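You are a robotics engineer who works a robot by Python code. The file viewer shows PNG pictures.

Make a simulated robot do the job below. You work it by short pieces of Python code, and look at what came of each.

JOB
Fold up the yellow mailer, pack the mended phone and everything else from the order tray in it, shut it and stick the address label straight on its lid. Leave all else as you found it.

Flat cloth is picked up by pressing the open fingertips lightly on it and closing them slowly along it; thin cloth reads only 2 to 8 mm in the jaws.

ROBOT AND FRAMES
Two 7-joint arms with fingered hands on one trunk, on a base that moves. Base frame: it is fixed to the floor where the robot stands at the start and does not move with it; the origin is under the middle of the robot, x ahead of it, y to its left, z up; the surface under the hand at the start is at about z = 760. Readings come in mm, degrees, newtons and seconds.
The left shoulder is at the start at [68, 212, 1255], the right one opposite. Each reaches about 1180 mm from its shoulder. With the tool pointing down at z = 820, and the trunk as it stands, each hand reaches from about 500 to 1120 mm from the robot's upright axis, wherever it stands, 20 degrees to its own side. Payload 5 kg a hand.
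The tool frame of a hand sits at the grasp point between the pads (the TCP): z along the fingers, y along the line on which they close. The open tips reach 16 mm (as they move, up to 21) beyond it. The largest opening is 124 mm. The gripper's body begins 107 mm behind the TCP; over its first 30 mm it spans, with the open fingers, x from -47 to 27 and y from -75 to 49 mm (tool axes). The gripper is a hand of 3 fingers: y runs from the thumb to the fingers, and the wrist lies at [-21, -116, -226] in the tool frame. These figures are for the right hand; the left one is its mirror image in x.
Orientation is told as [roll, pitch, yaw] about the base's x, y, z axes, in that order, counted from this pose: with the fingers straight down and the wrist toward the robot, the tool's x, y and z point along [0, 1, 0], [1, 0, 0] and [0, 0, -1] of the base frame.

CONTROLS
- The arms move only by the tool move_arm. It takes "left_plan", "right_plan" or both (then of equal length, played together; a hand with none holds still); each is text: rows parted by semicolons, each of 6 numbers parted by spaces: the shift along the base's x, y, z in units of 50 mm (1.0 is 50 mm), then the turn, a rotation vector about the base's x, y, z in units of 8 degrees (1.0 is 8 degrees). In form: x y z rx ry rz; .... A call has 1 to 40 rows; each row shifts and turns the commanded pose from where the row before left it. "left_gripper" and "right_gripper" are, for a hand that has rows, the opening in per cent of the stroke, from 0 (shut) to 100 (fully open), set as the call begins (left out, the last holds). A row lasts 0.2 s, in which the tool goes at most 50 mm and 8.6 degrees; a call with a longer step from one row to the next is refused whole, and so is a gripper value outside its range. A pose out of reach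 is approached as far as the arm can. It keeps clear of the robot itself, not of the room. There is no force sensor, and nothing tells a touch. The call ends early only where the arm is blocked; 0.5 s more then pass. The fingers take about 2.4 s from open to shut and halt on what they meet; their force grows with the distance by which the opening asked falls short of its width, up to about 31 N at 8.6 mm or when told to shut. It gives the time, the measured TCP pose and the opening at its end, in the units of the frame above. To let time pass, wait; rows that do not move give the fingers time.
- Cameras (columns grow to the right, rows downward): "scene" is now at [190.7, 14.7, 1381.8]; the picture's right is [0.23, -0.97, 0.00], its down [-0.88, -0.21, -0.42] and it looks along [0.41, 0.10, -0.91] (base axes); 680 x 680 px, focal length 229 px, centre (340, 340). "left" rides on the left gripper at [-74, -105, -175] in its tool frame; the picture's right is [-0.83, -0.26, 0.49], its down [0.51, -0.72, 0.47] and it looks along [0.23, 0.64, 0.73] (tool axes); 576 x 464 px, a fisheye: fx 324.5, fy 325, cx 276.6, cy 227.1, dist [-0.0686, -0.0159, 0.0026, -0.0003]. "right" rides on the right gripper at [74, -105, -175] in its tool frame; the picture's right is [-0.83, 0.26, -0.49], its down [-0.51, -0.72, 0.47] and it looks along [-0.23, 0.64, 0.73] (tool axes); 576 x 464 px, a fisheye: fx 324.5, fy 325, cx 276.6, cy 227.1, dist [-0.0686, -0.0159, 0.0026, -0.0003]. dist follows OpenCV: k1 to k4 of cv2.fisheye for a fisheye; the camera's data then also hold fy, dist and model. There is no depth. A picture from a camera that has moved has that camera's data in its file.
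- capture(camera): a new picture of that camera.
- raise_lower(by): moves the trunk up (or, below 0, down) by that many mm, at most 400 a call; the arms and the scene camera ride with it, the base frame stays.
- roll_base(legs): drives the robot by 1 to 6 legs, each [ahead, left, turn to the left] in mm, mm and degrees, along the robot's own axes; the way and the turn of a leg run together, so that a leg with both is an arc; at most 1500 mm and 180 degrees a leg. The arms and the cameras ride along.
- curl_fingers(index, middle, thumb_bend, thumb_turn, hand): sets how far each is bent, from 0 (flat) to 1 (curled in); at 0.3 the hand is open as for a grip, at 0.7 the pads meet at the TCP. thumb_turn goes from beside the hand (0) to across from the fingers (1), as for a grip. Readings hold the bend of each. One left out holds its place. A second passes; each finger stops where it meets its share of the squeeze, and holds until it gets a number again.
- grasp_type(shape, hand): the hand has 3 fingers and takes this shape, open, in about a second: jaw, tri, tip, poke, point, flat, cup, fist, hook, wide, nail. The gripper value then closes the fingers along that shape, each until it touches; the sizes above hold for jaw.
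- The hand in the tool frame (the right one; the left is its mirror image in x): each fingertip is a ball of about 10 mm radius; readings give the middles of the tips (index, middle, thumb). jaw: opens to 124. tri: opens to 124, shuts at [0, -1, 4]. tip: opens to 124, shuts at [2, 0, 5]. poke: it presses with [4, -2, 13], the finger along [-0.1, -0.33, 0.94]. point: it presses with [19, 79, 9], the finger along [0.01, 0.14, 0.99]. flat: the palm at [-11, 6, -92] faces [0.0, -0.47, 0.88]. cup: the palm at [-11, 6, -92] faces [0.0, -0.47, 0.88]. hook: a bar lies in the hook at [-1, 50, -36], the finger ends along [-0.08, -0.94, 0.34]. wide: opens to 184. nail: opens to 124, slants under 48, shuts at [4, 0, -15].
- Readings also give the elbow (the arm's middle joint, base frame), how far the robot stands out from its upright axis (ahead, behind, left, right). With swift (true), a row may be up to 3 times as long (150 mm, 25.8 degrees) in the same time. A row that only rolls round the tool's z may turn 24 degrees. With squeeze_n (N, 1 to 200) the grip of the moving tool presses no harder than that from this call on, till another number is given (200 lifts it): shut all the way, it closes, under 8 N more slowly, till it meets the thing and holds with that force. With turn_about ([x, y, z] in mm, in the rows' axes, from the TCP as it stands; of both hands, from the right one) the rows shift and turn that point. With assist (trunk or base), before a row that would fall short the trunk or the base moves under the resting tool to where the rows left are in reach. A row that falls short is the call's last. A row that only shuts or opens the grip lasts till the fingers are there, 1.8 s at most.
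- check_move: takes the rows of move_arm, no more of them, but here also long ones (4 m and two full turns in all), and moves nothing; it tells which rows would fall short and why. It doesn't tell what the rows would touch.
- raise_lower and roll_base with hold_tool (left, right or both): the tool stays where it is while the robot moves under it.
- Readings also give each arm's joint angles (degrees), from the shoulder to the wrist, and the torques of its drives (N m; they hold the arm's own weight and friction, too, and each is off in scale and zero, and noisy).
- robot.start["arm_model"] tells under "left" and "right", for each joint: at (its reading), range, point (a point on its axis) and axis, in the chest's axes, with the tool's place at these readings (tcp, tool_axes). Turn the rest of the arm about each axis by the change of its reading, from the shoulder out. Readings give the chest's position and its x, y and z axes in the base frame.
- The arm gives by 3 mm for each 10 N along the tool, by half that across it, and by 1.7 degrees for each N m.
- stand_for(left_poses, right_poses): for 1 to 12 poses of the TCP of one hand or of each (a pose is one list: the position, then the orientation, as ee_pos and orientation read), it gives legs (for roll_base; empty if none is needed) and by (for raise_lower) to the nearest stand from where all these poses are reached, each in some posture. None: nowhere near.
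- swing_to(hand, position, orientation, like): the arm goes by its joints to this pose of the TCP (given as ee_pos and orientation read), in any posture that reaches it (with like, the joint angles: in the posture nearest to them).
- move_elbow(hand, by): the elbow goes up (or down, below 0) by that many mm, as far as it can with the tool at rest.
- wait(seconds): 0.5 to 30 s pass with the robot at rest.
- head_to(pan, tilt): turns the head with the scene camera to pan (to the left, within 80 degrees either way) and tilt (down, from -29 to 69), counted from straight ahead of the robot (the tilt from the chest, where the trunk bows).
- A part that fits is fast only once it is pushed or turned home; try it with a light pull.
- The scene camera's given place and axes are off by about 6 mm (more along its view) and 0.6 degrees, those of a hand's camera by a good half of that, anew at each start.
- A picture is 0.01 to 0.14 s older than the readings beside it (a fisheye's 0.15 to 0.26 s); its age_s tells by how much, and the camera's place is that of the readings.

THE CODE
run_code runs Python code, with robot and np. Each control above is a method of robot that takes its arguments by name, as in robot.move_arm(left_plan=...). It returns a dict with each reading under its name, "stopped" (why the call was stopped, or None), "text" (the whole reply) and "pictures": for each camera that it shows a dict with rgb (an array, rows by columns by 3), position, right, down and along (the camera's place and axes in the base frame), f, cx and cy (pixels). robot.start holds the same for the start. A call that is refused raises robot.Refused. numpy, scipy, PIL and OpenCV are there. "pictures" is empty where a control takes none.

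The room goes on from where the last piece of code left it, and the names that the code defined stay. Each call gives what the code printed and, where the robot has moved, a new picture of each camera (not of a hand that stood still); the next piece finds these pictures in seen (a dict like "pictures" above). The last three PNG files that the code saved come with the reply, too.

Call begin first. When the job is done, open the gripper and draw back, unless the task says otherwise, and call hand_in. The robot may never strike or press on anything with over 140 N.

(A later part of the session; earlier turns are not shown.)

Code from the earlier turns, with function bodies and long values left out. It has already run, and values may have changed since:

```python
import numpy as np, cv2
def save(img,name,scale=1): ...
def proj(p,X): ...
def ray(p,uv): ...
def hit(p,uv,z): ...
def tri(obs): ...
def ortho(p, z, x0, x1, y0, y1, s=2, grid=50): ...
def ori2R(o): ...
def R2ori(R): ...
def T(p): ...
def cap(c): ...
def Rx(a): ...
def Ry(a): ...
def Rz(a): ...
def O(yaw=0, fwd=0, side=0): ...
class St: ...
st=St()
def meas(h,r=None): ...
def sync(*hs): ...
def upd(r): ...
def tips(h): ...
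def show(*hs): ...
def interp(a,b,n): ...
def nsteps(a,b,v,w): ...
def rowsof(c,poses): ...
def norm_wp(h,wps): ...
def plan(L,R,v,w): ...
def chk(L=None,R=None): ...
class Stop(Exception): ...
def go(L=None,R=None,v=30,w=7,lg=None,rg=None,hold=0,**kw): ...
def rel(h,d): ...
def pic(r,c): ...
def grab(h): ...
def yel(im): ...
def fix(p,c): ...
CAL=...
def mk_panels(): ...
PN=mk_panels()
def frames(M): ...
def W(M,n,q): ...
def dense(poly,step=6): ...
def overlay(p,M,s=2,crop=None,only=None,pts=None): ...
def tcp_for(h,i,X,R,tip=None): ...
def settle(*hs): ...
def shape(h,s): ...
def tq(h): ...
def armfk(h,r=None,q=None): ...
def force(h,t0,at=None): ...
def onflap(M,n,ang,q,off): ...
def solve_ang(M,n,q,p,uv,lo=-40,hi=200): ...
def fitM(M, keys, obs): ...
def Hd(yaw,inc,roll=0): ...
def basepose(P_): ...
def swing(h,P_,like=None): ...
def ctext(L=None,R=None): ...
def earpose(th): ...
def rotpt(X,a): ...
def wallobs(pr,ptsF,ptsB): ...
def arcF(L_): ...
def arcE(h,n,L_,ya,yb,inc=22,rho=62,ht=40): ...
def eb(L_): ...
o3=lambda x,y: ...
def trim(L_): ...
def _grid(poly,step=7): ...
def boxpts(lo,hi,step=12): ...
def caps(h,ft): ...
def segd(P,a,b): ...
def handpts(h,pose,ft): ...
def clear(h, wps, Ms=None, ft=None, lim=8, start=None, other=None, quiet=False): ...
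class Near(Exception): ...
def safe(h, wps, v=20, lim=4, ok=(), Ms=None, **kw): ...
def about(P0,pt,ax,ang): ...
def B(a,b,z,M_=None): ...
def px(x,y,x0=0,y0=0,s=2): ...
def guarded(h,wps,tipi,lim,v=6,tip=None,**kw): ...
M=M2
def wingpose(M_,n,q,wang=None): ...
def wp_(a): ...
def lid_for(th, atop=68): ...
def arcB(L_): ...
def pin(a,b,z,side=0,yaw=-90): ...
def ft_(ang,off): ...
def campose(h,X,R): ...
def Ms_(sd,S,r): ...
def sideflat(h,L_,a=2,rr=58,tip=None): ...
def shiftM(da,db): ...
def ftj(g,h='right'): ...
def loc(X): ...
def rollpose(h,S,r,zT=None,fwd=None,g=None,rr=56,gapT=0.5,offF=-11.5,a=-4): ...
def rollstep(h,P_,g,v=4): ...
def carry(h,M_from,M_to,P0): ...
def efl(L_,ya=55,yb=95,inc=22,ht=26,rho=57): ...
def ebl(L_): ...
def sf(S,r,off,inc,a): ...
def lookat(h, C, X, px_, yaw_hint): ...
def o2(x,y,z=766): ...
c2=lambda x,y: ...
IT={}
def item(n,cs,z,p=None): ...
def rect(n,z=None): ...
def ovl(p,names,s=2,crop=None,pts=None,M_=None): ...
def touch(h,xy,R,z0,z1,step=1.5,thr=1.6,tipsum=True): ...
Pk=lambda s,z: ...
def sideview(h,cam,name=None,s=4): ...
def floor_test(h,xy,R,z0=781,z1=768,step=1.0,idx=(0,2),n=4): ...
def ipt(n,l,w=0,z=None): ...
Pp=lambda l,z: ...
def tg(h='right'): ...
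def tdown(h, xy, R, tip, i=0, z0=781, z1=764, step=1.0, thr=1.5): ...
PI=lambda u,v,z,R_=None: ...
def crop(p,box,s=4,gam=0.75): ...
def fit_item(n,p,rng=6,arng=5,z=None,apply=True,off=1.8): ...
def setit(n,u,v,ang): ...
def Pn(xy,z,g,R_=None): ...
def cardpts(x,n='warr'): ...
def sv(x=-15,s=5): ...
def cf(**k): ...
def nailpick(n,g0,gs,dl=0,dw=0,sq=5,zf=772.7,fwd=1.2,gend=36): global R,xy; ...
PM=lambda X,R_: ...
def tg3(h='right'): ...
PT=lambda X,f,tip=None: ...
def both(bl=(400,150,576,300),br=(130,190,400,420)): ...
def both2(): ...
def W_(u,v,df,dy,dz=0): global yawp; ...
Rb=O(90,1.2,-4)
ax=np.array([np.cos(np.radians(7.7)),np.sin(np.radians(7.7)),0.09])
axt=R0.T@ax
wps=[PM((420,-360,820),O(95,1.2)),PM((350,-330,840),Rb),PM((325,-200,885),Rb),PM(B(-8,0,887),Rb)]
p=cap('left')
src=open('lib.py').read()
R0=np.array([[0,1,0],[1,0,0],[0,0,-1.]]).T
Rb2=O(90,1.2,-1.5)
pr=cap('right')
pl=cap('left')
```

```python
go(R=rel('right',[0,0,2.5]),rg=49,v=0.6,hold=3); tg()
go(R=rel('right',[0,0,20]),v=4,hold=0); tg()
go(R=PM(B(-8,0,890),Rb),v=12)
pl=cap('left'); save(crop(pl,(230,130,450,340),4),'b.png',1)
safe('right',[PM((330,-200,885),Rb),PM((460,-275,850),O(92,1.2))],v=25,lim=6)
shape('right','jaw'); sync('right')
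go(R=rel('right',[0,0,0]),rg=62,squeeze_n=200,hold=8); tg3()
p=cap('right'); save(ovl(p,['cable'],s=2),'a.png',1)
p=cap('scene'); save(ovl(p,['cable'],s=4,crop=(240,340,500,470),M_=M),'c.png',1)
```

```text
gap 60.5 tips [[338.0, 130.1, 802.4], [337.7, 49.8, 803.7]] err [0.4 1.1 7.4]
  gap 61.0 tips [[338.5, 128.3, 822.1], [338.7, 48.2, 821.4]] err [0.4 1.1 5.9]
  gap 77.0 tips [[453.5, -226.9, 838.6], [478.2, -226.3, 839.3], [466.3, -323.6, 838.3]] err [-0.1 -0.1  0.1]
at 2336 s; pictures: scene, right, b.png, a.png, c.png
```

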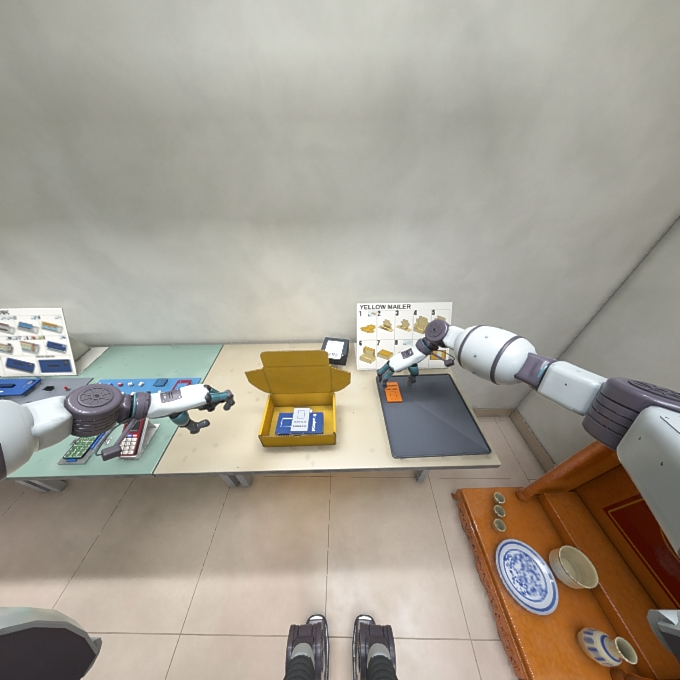

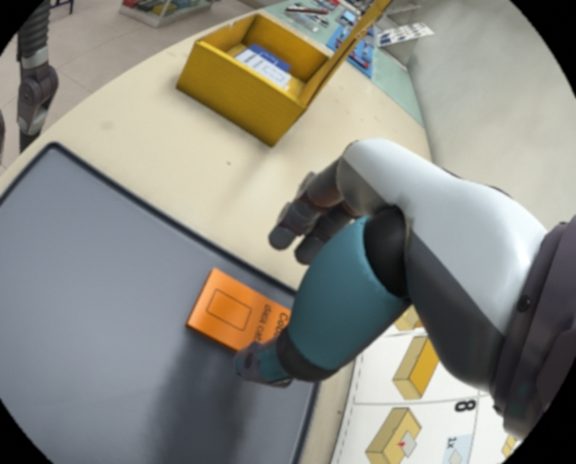

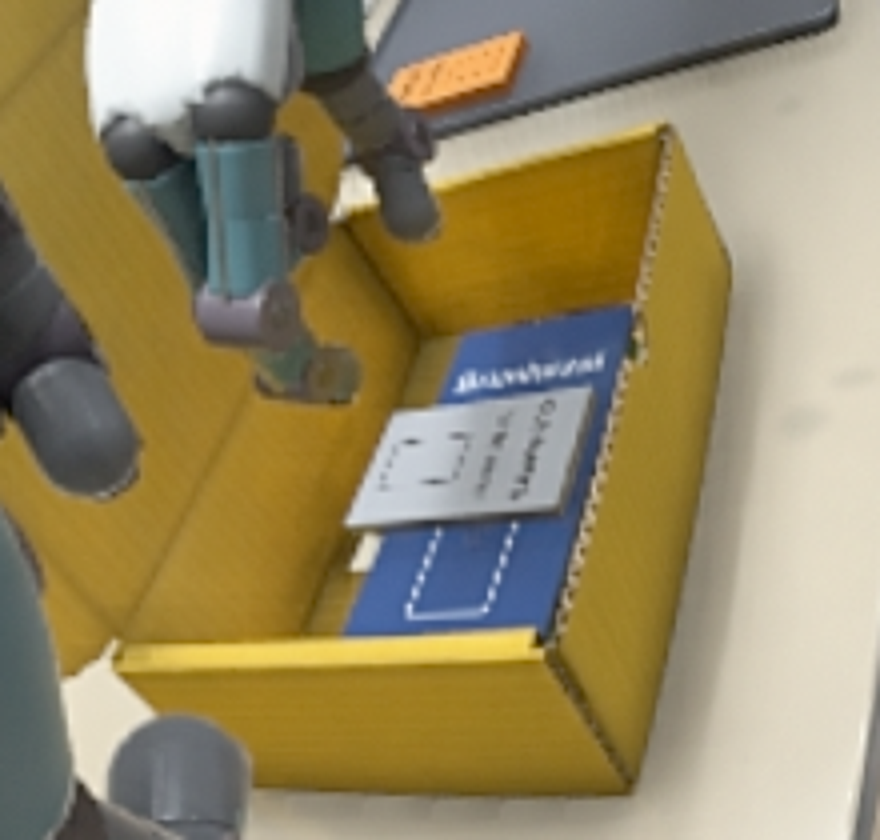

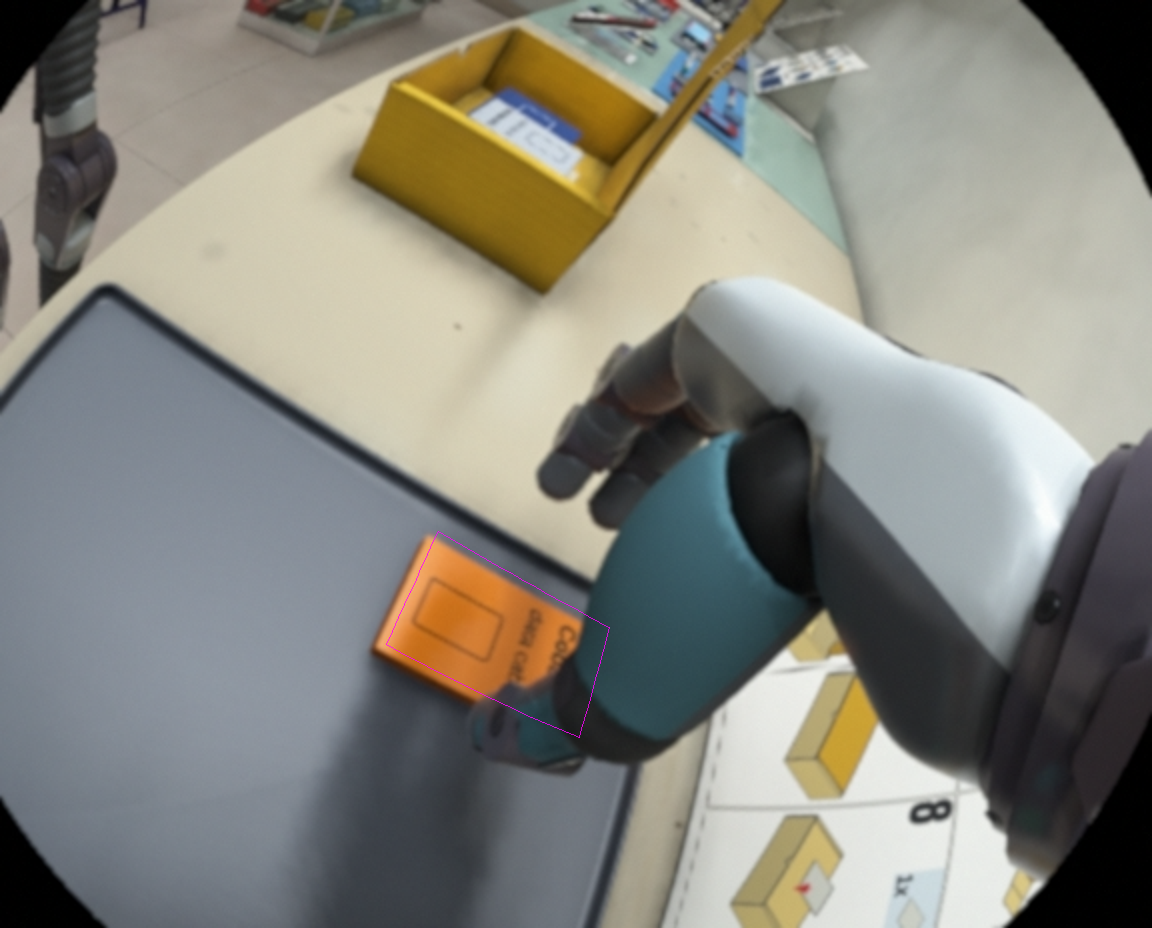

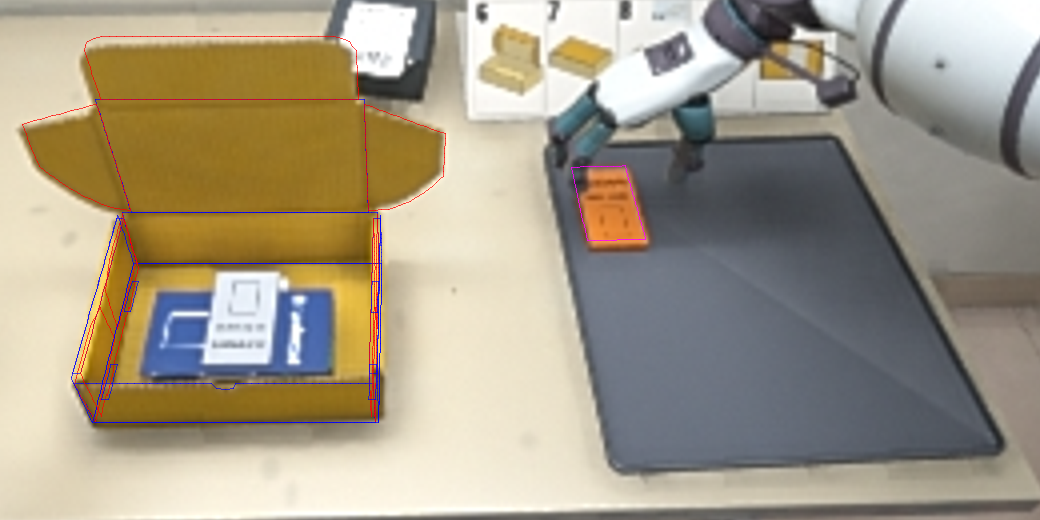

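```python
p=cap('right'); fit_item('cable',p,rng=7,arng=4,apply=True)
R=O(IT['cable']['ang'],1.2)
xy=ipt('cable',0,2)[:2]; print(xy)
safe('right',[(np.r_[xy,830],O(45,1.2)),(np.r_[xy,812],R)],v=15,lim=4,ok=('tray',),rg=85)
go(R=(np.r_[xy,798],R),v=6,hold=2); tg3()
p=cap('right'); fit_item('cable',p,rng=4,arng=2,apply=False); save(ovl(p,['cable'],s=2),'a.png',1)
p=cap('left'); save(ovl(p,['cable'],s=5,crop=(290,80,430,190),pts=tips('right')),'b.png',1)
```

```text
cable -> [ 474.2 -269.7    1.8] shift [-3.4 -4.  -0. ] score 8.1
[ 474.2 -267.7]
  gap 106.8 tips [[535.2, -256.2, 794.9], [535.8, -281.3, 794.8], [409.7, -269.1, 793.2]] err [-0.7  1.   1. ]
cable -> [ 473.6 -266.2    1.4] shift [-0.6  3.5 -0.4] score 7.66
at 2340 s; pictures: scene, right, a.png, b.png
```

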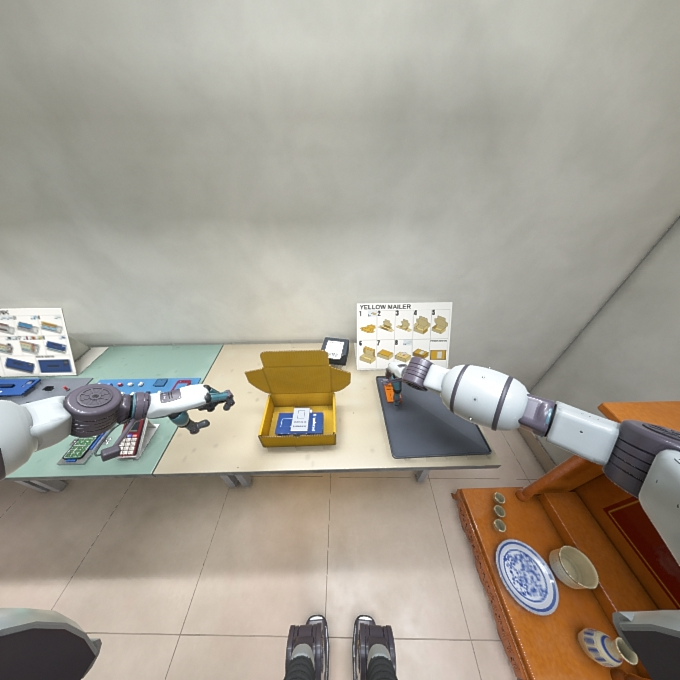

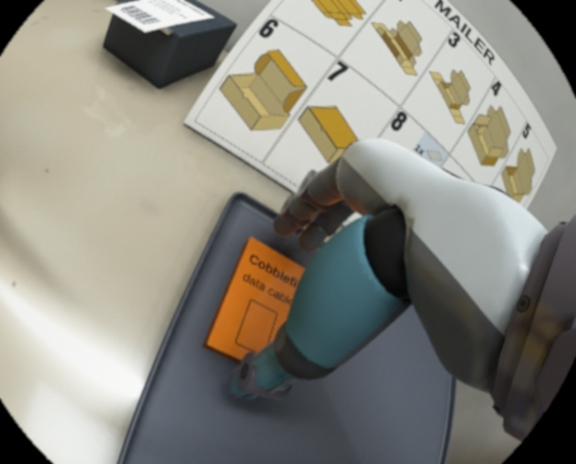

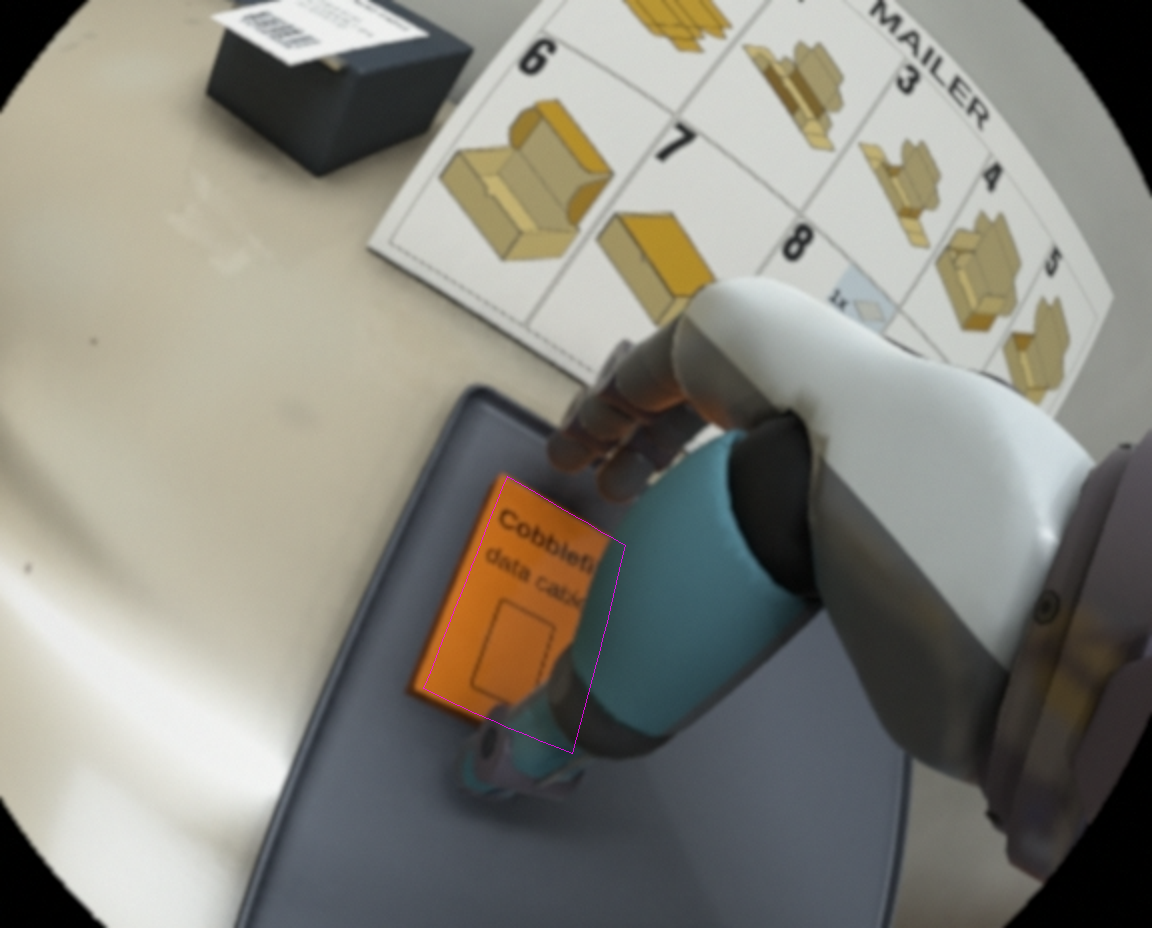

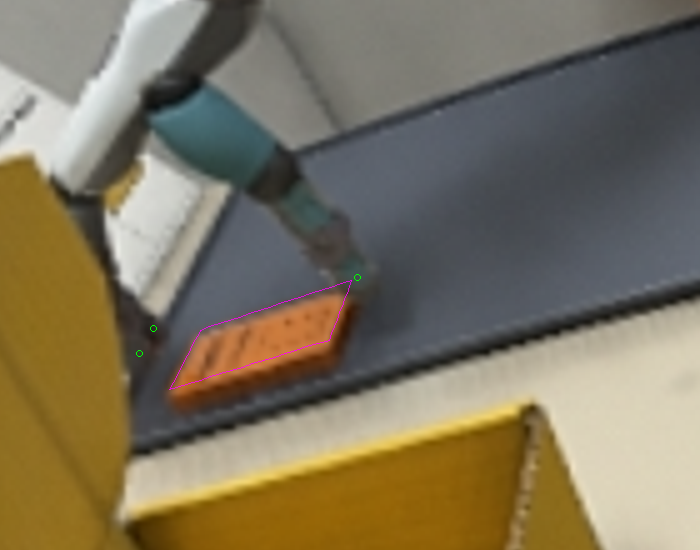

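```python
xy=xy+np.array([1.0,2.0]); R=O(1.6,0.7)
for z in (786,781,778.5): go(R=(np.r_[xy,z],R),v=3,hold=1); print(z,end=''); tg3()
go(R=rel('right',[0,0,0]),rg=55,squeeze_n=8,hold=8); tg3()
go(R=rel('right',[0,0,10]),v=2,hold=1); tg3()
go(R=rel('right',[0,0,15]),v=5,hold=1); tg3()
p=cap('left'); save(ovl(p,['cable'],s=5,crop=(290,80,430,190),pts=tips('right')),'b.png',1)
```

```text
786  gap 106.8 tips [[535.8, -254.1, 782.4], [536.4, -279.2, 782.3], [410.3, -266.9, 781.5]] err [-1.1  1.1  0.9]
781  gap 106.8 tips [[536.2, -255.2, 777.2], [536.9, -280.3, 777.1], [410.8, -268.1, 776.3]] err [-0.6  0.   0.7]
778.5  gap 107.1 tips [[537.8, -253.4, 774.6], [539.3, -277.9, 774.6], [412.3, -266.3, 773.5]] err [0.9 1.8 0.5]
  gap 91.9 tips [[526.0, -253.6, 776.0], [528.3, -278.8, 776.1], [416.2, -266.5, 775.6]] err [-2.   1.2  1.9]
  gap 91.9 tips [[528.3, -252.4, 783.8], [529.1, -277.6, 783.5], [417.0, -265.4, 783.0]] err [-1.2  2.4 -0.7]
  gap 91.9 tips [[530.0, -252.2, 799.3], [530.9, -277.4, 799.0], [418.8, -265.1, 798.5]] err [ 0.6  2.6 -0.2]
at 2347 s; pictures: scene, right, b.png
```

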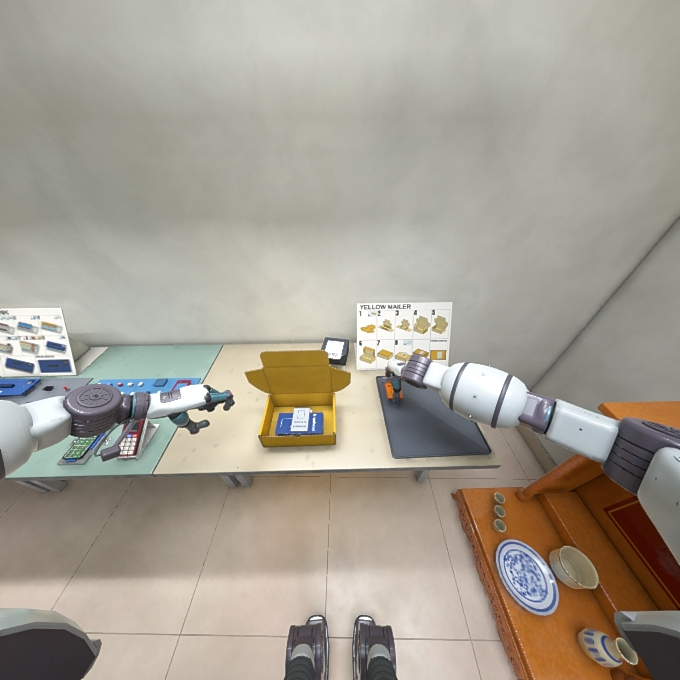

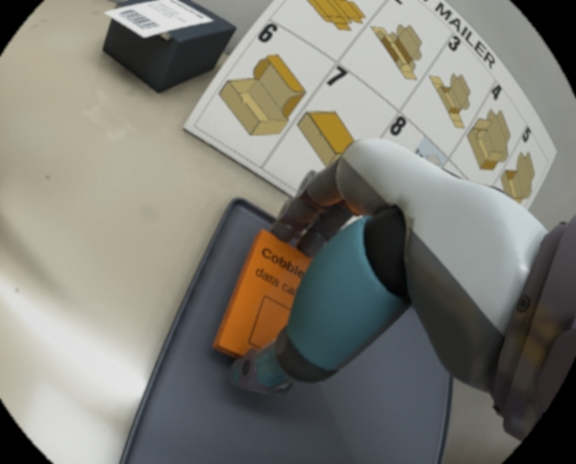

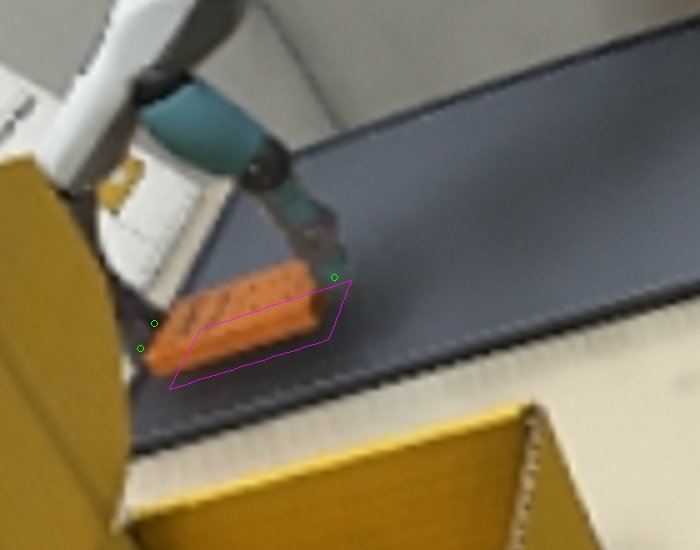

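```python
Rc=O(90,0.7,-1.5); Rc4=O(90,0.7,-4)
wps=[(np.array([420,-275,825.]),O(45,0.7)),(np.array([350,-260,845.]),Rc4),(np.array([325,-190,885.]),Rc4),(B(-8,-2,885),Rc4),(B(-5,-2,850),Rc4),(B(-5,-2,830),Rc)]
clear('right',wps+[(B(-5,-2,808),Rc)],lim=14)
safe('right',wps,v=14,w=5,lim=4); tg3()
pl=cap('left'); save(crop(pl,(230,130,450,340),4),'b.png',1)
```

```text
right near: {'tuck/wrist': (14, 6)}
  gap 91.9 tips [[319.7, 142.0, 826.3], [344.9, 142.1, 826.7], [329.1, 30.4, 825.4]] err [-2.3  0.5  0.4]
at 2358 s; pictures: scene, right, b.png
```

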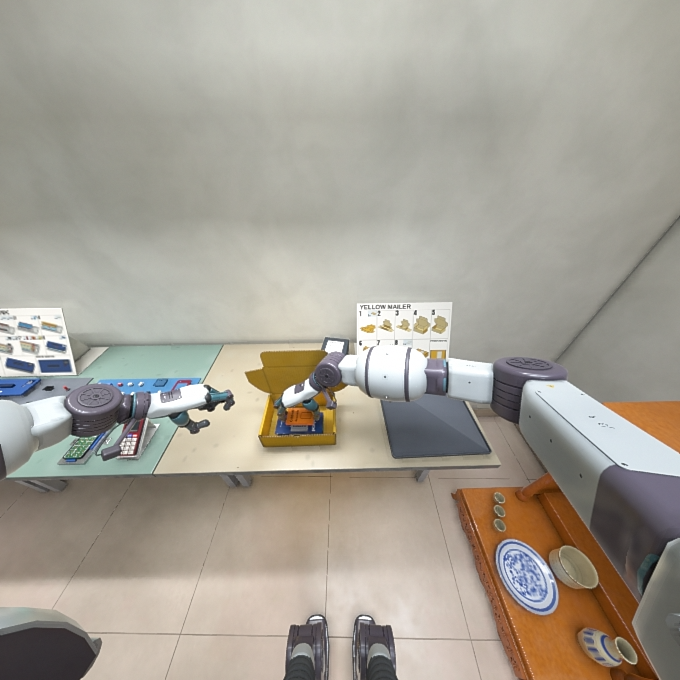

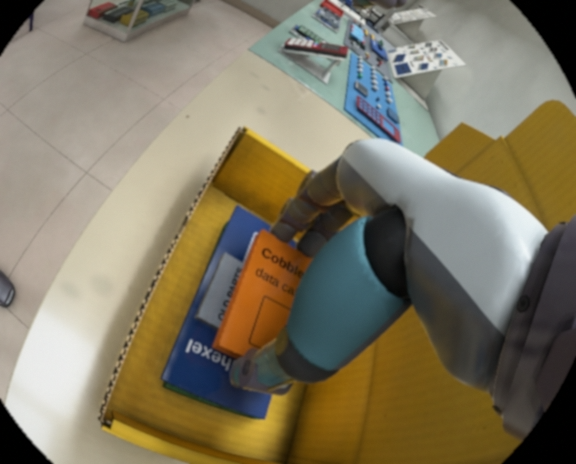

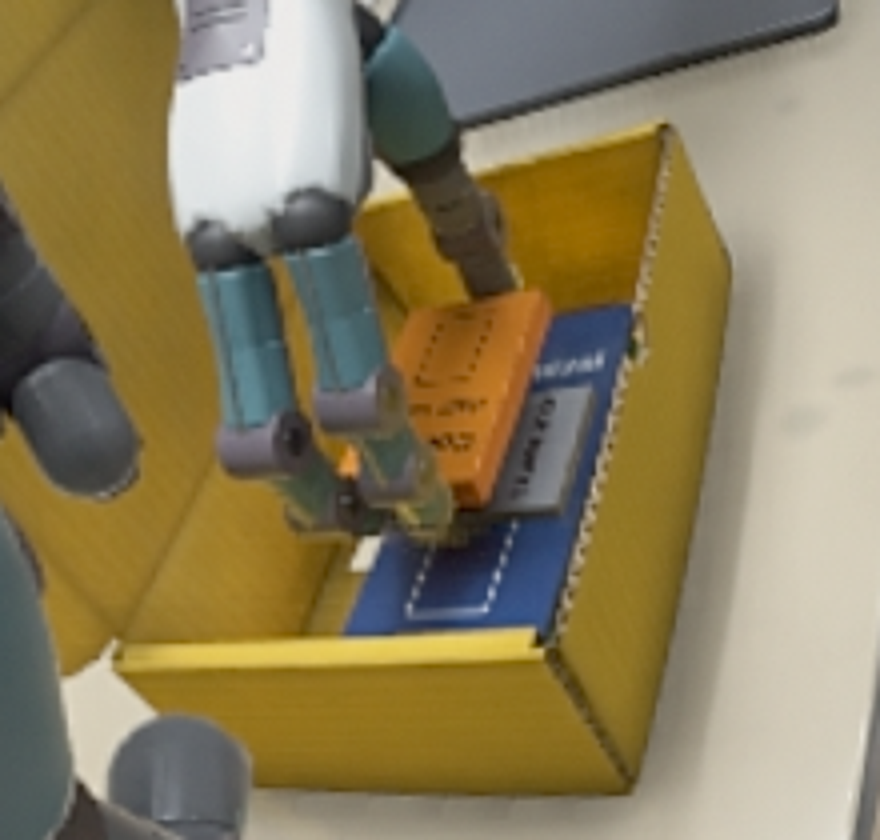

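```python
for z in (820,814,811,809.5):
    go(R=(B(-3,0,z),Rc),v=3,hold=1); print(z,end=''); tg3()
go(R=rel('right',[0,0,0]),rg=84,hold=6); tg3()
go(R=(B(-4,0,830),Rc),v=5); go(R=(B(-10,0,890),Rc4),v=12)
safe('right',[(np.array([325,-190,890.]),Rc4)],v=25,lim=6)
pl=cap('left'); save(crop(pl,(230,130,450,340),4),'b.png',1)
p=cap('scene'); save(ovl(p,[],s=4,crop=(240,340,520,480),M_=M),'c.png',1)
```

```text
820  gap 91.9 tips [[323.4, 142.4, 817.2], [348.6, 142.4, 817.6], [332.6, 30.8, 816.3]] err [-0.7 -1.2  1.3]
814  gap 91.9 tips [[322.7, 142.7, 809.1], [347.9, 142.8, 809.5], [332.1, 31.1, 808.0]] err [-1.3 -0.9 -0.9]
811  gap 91.9 tips [[321.0, 142.8, 808.8], [346.4, 144.5, 809.0], [330.6, 32.9, 807.7]] err [-2.8  0.9  1.7]
809.5  gap 91.8 tips [[321.0, 143.1, 808.4], [346.4, 144.9, 808.6], [330.6, 33.2, 807.3]] err [-2.8  1.2  2.8]
  gap 103.7 tips [[323.0, 149.3, 806.5], [348.1, 150.7, 806.6], [331.5, 25.6, 804.4]] err [-1.2 -0.4  0.4]
at 2370 s; pictures: scene, right, b.png, c.png
```

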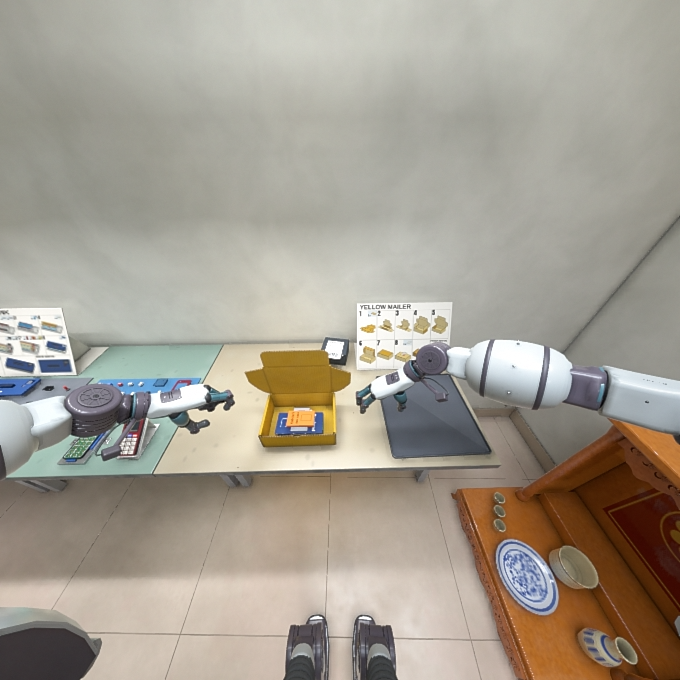

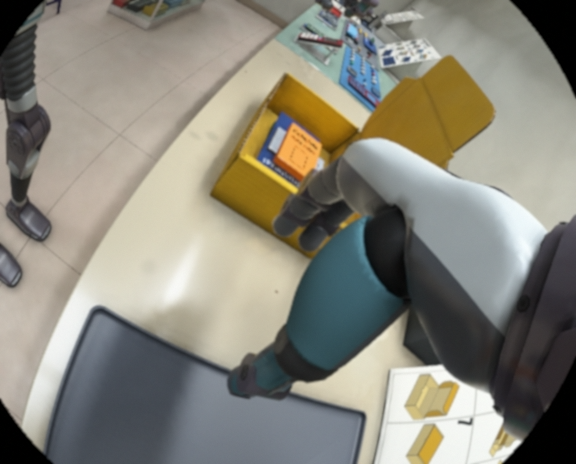

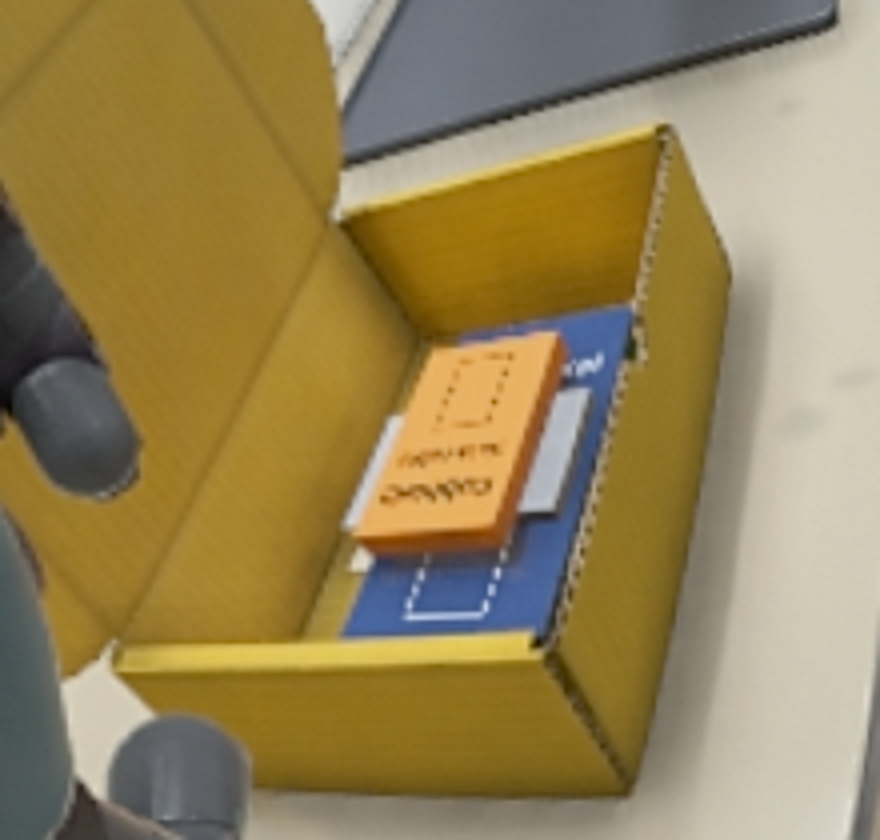

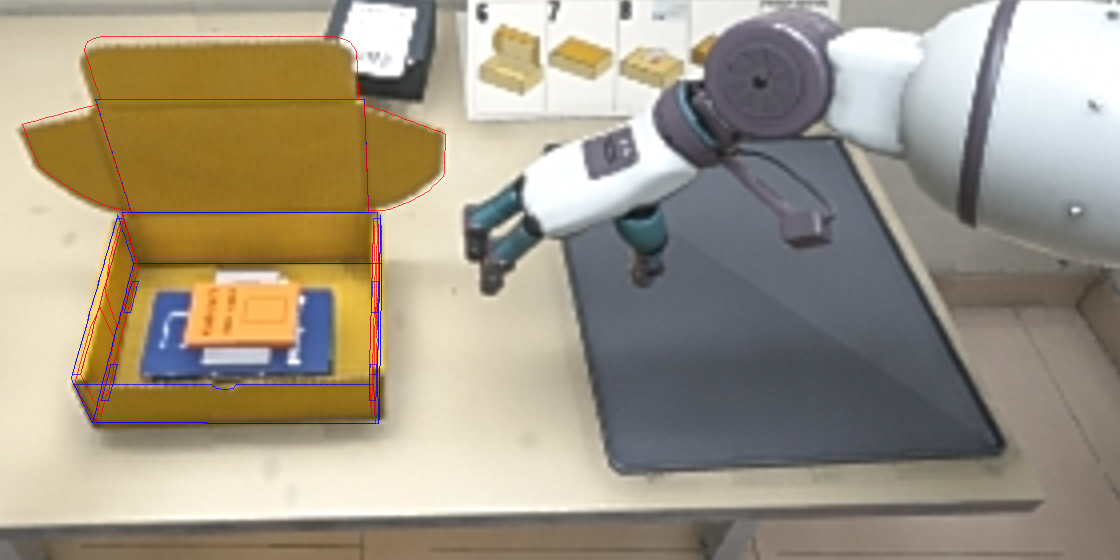

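```python
safe('right',[(np.array([260,-380,860.]),O(90,1.2))],v=25,lim=6,rg=100,squeeze_n=200)
p=cap('scene'); save(np.array(ortho(p,770,150,650,-620,-150,2,50)),'a.png',1)
p0=fix(T(robot.start['pictures']['scene']),CAL['scene']); save(np.array(ortho(p0,770,150,650,-620,-150,2,50)),'b.png',1)
p=cap('right'); save(np.array(ortho(p,770,150,650,-620,-150,2,50)),'c.png',1)
```

```text
at 2372 s; pictures: scene, right, a.png, b.png, c.png
```

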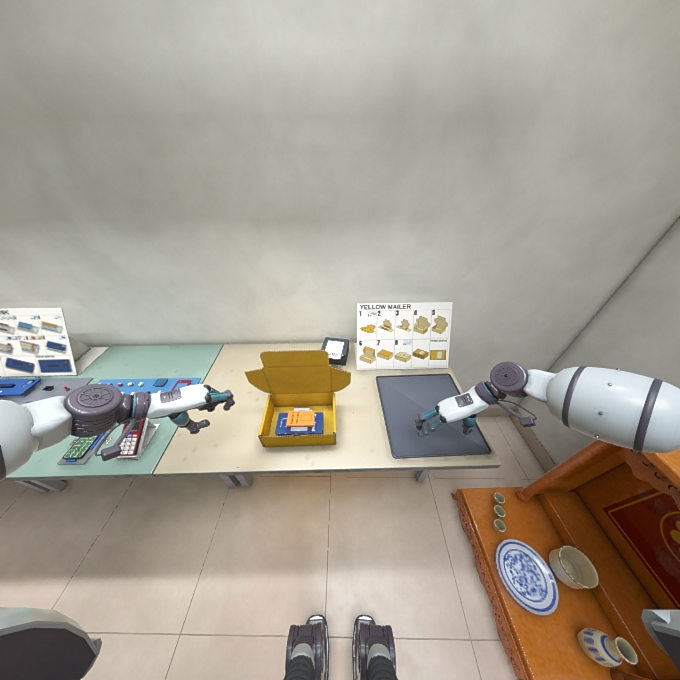

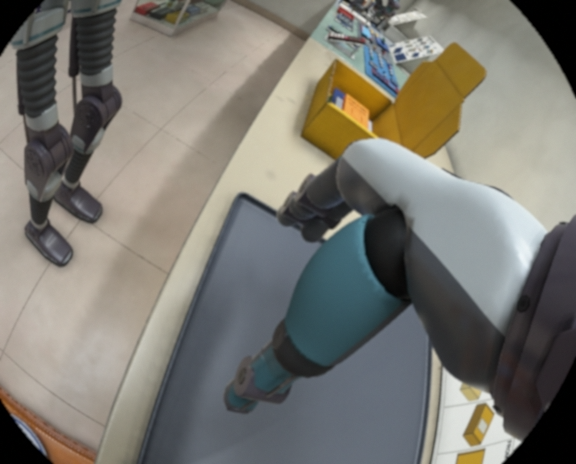

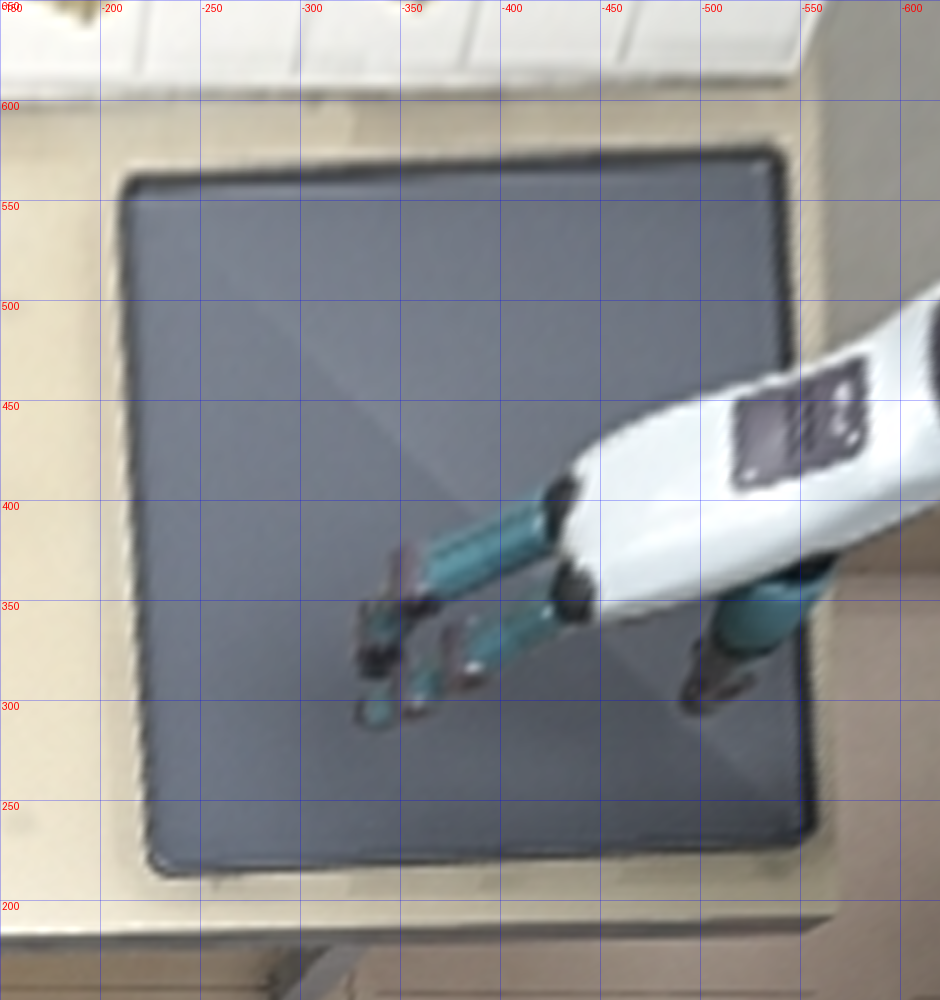

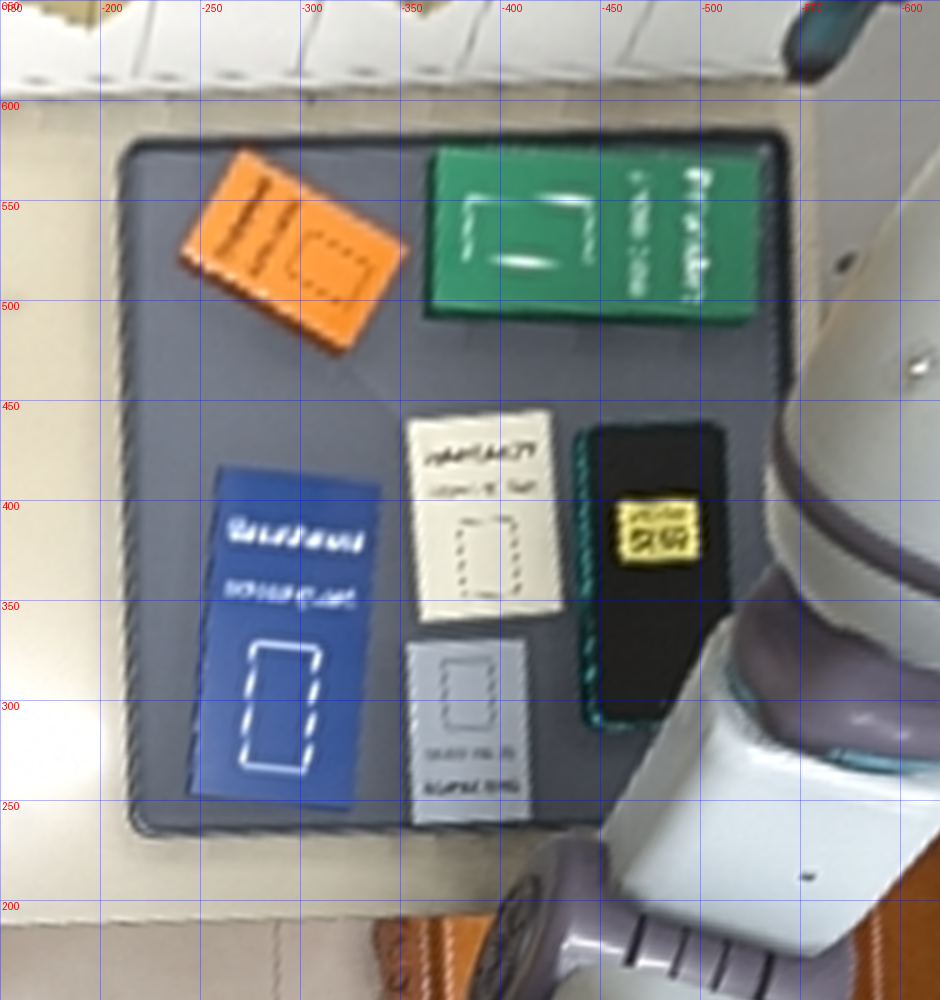

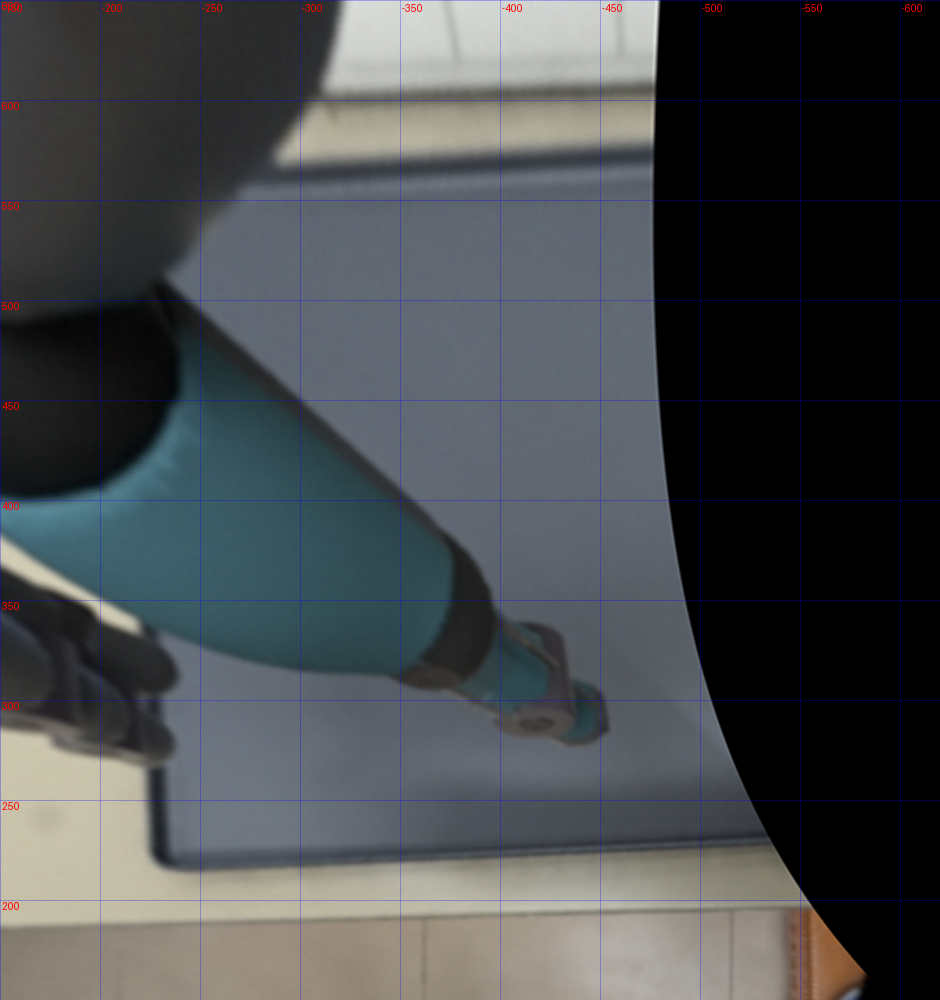

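```python
R=O(97.3,0.5)
ft=np.array(st.r['right_fingertips']); mid2=(ft[1]+ft[2])/2
def PT2(X): return (np.array(X,float)-R@mid2,R)
safe('right',[PT2((203,-385,830)),PT2((203,-385,790))],v=15,lim=4,ok=('tray',)); tg3()
go(R=PT2((203,-385,773)),v=3,hold=1); tg3()
e=tips('right')[[1,2]].mean(0)-np.array([203,-385,773]); print(e)
go(R=PT2(np.array([227,-380,773])-e*0.7),v=3,hold=1); tg3()
go(R=PT2((215,-380,775)),v=4); go(R=PT2((215,-380,850)),v=20)
p=cap('scene'); save(np.array(ortho(p,770,150,650,-620,-150,2,50)),'a.png',1)
```

```text
gap 118.9 tips [[175.2, -313.2, 790.1], [199.8, -311.3, 789.7], [201.8, -456.2, 791.2]] err [-2.2  1.2  0.5]
  gap 118.9 tips [[175.4, -314.2, 772.9], [200.0, -312.3, 772.5], [202.0, -457.2, 774.0]] err [-2.   0.2  0.3]
[-2.   0.2  0.3]
  gap 119.0 tips [[200.4, -308.9, 772.9], [224.8, -306.8, 772.9], [227.0, -451.9, 774.0]] err [-2.4  0.7  0.5]
at 2380 s; pictures: scene, right, a.png
```

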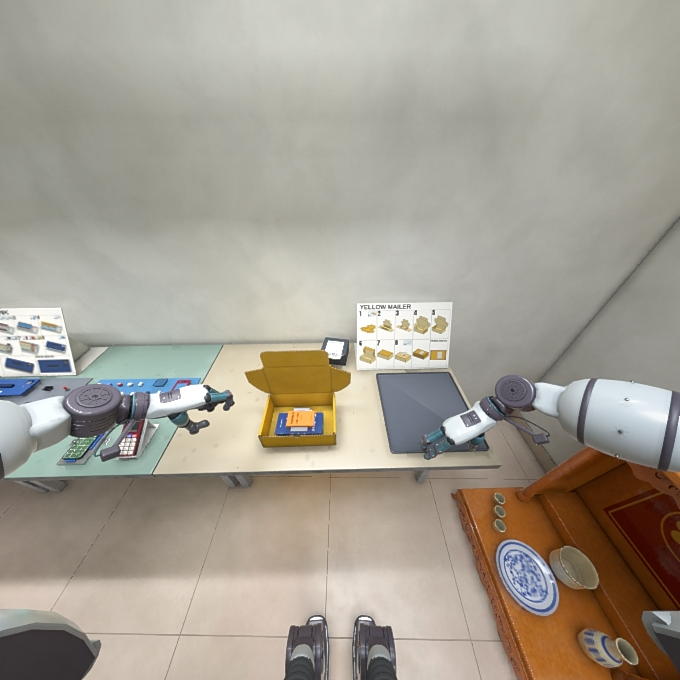

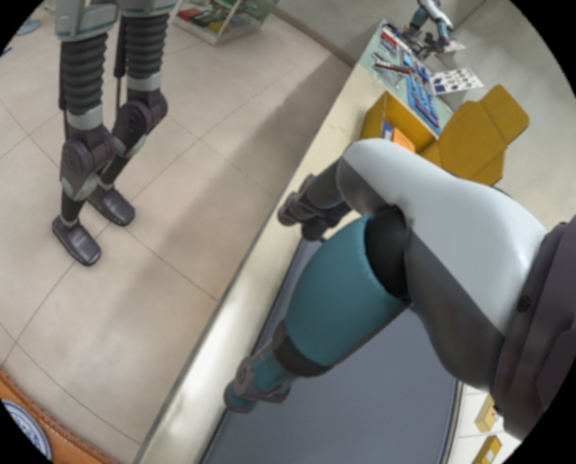

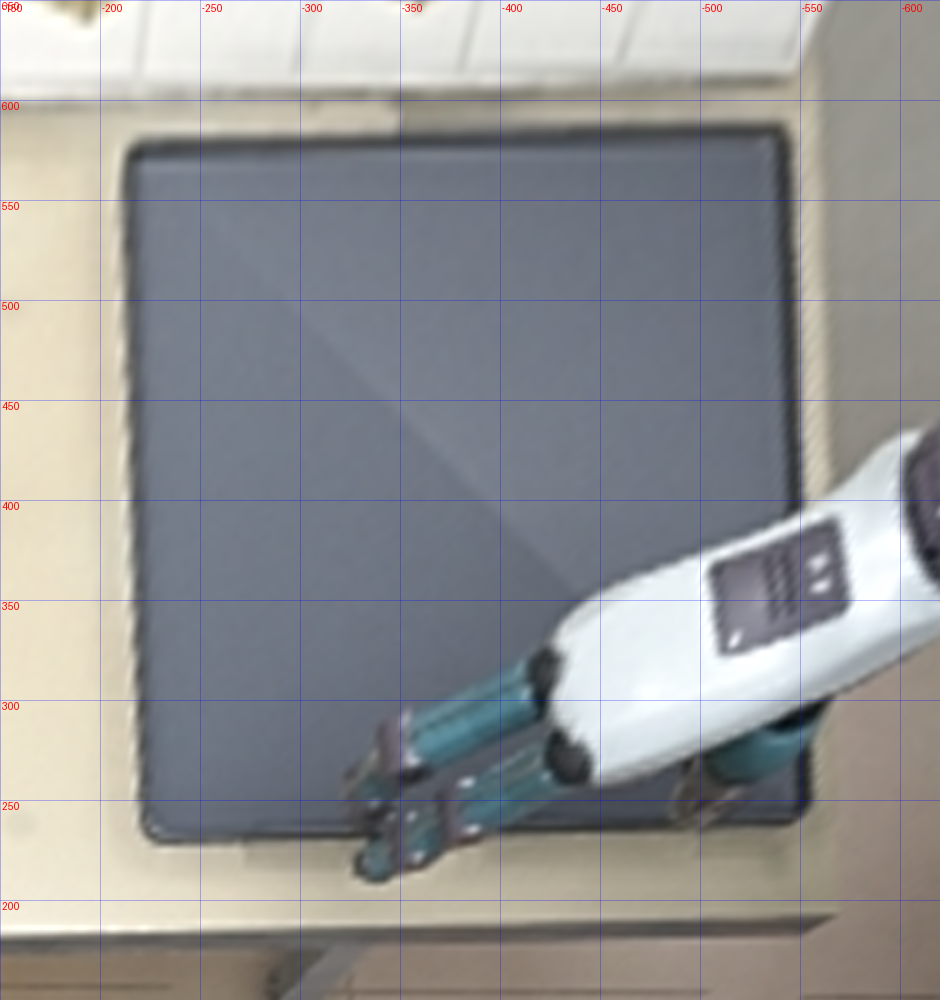

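```python
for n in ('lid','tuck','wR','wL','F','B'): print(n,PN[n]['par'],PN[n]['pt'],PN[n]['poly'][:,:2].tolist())
i=src.find('def frames'); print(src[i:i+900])
print(W(M,'lid',PN['lid']['poly'][0][:2]),[W(M,'tuck',q[:2]).round(0).tolist() for q in PN['tuck']['poly']])
p=cap('left'); save(overlay(p,M,s=3,crop=(130,60,440,350)),'a.png',1)
p=cap('right'); save(overlay(p,M,s=4,crop=(340,60,560,260)),'b.png',1)
```

```text
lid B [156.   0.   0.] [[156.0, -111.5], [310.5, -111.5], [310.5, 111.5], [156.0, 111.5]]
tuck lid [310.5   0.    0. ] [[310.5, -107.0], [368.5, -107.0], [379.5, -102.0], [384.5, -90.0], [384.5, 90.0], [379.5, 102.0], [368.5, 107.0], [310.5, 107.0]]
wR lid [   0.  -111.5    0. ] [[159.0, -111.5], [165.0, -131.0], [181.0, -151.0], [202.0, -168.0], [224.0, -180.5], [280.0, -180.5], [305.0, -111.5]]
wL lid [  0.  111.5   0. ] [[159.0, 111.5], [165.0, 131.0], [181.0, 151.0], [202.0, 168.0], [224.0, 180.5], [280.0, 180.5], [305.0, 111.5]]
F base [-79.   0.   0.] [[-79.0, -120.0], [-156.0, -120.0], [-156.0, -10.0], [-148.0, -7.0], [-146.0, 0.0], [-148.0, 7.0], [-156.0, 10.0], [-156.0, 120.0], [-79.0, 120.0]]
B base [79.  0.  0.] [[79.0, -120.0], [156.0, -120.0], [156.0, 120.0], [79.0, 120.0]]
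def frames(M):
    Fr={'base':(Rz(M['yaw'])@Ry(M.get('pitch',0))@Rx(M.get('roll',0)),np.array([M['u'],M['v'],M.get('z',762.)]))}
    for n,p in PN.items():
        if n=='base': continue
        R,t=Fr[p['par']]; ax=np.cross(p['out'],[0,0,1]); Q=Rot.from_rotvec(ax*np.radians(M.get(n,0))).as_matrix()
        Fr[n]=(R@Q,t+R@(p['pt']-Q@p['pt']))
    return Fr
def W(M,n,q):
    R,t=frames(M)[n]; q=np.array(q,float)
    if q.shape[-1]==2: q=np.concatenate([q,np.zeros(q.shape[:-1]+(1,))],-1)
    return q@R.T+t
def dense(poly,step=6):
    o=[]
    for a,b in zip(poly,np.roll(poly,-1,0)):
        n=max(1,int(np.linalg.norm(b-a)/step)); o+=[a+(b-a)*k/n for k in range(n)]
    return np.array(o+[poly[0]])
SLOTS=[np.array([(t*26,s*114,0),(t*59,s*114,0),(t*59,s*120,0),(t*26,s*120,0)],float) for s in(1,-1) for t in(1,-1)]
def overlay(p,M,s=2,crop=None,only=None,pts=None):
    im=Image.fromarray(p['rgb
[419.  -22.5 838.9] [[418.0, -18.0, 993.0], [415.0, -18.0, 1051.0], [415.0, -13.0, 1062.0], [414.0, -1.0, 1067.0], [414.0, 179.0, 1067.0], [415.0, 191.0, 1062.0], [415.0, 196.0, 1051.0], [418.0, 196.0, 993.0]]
at 2380 s; pictures: a.png, b.png
```

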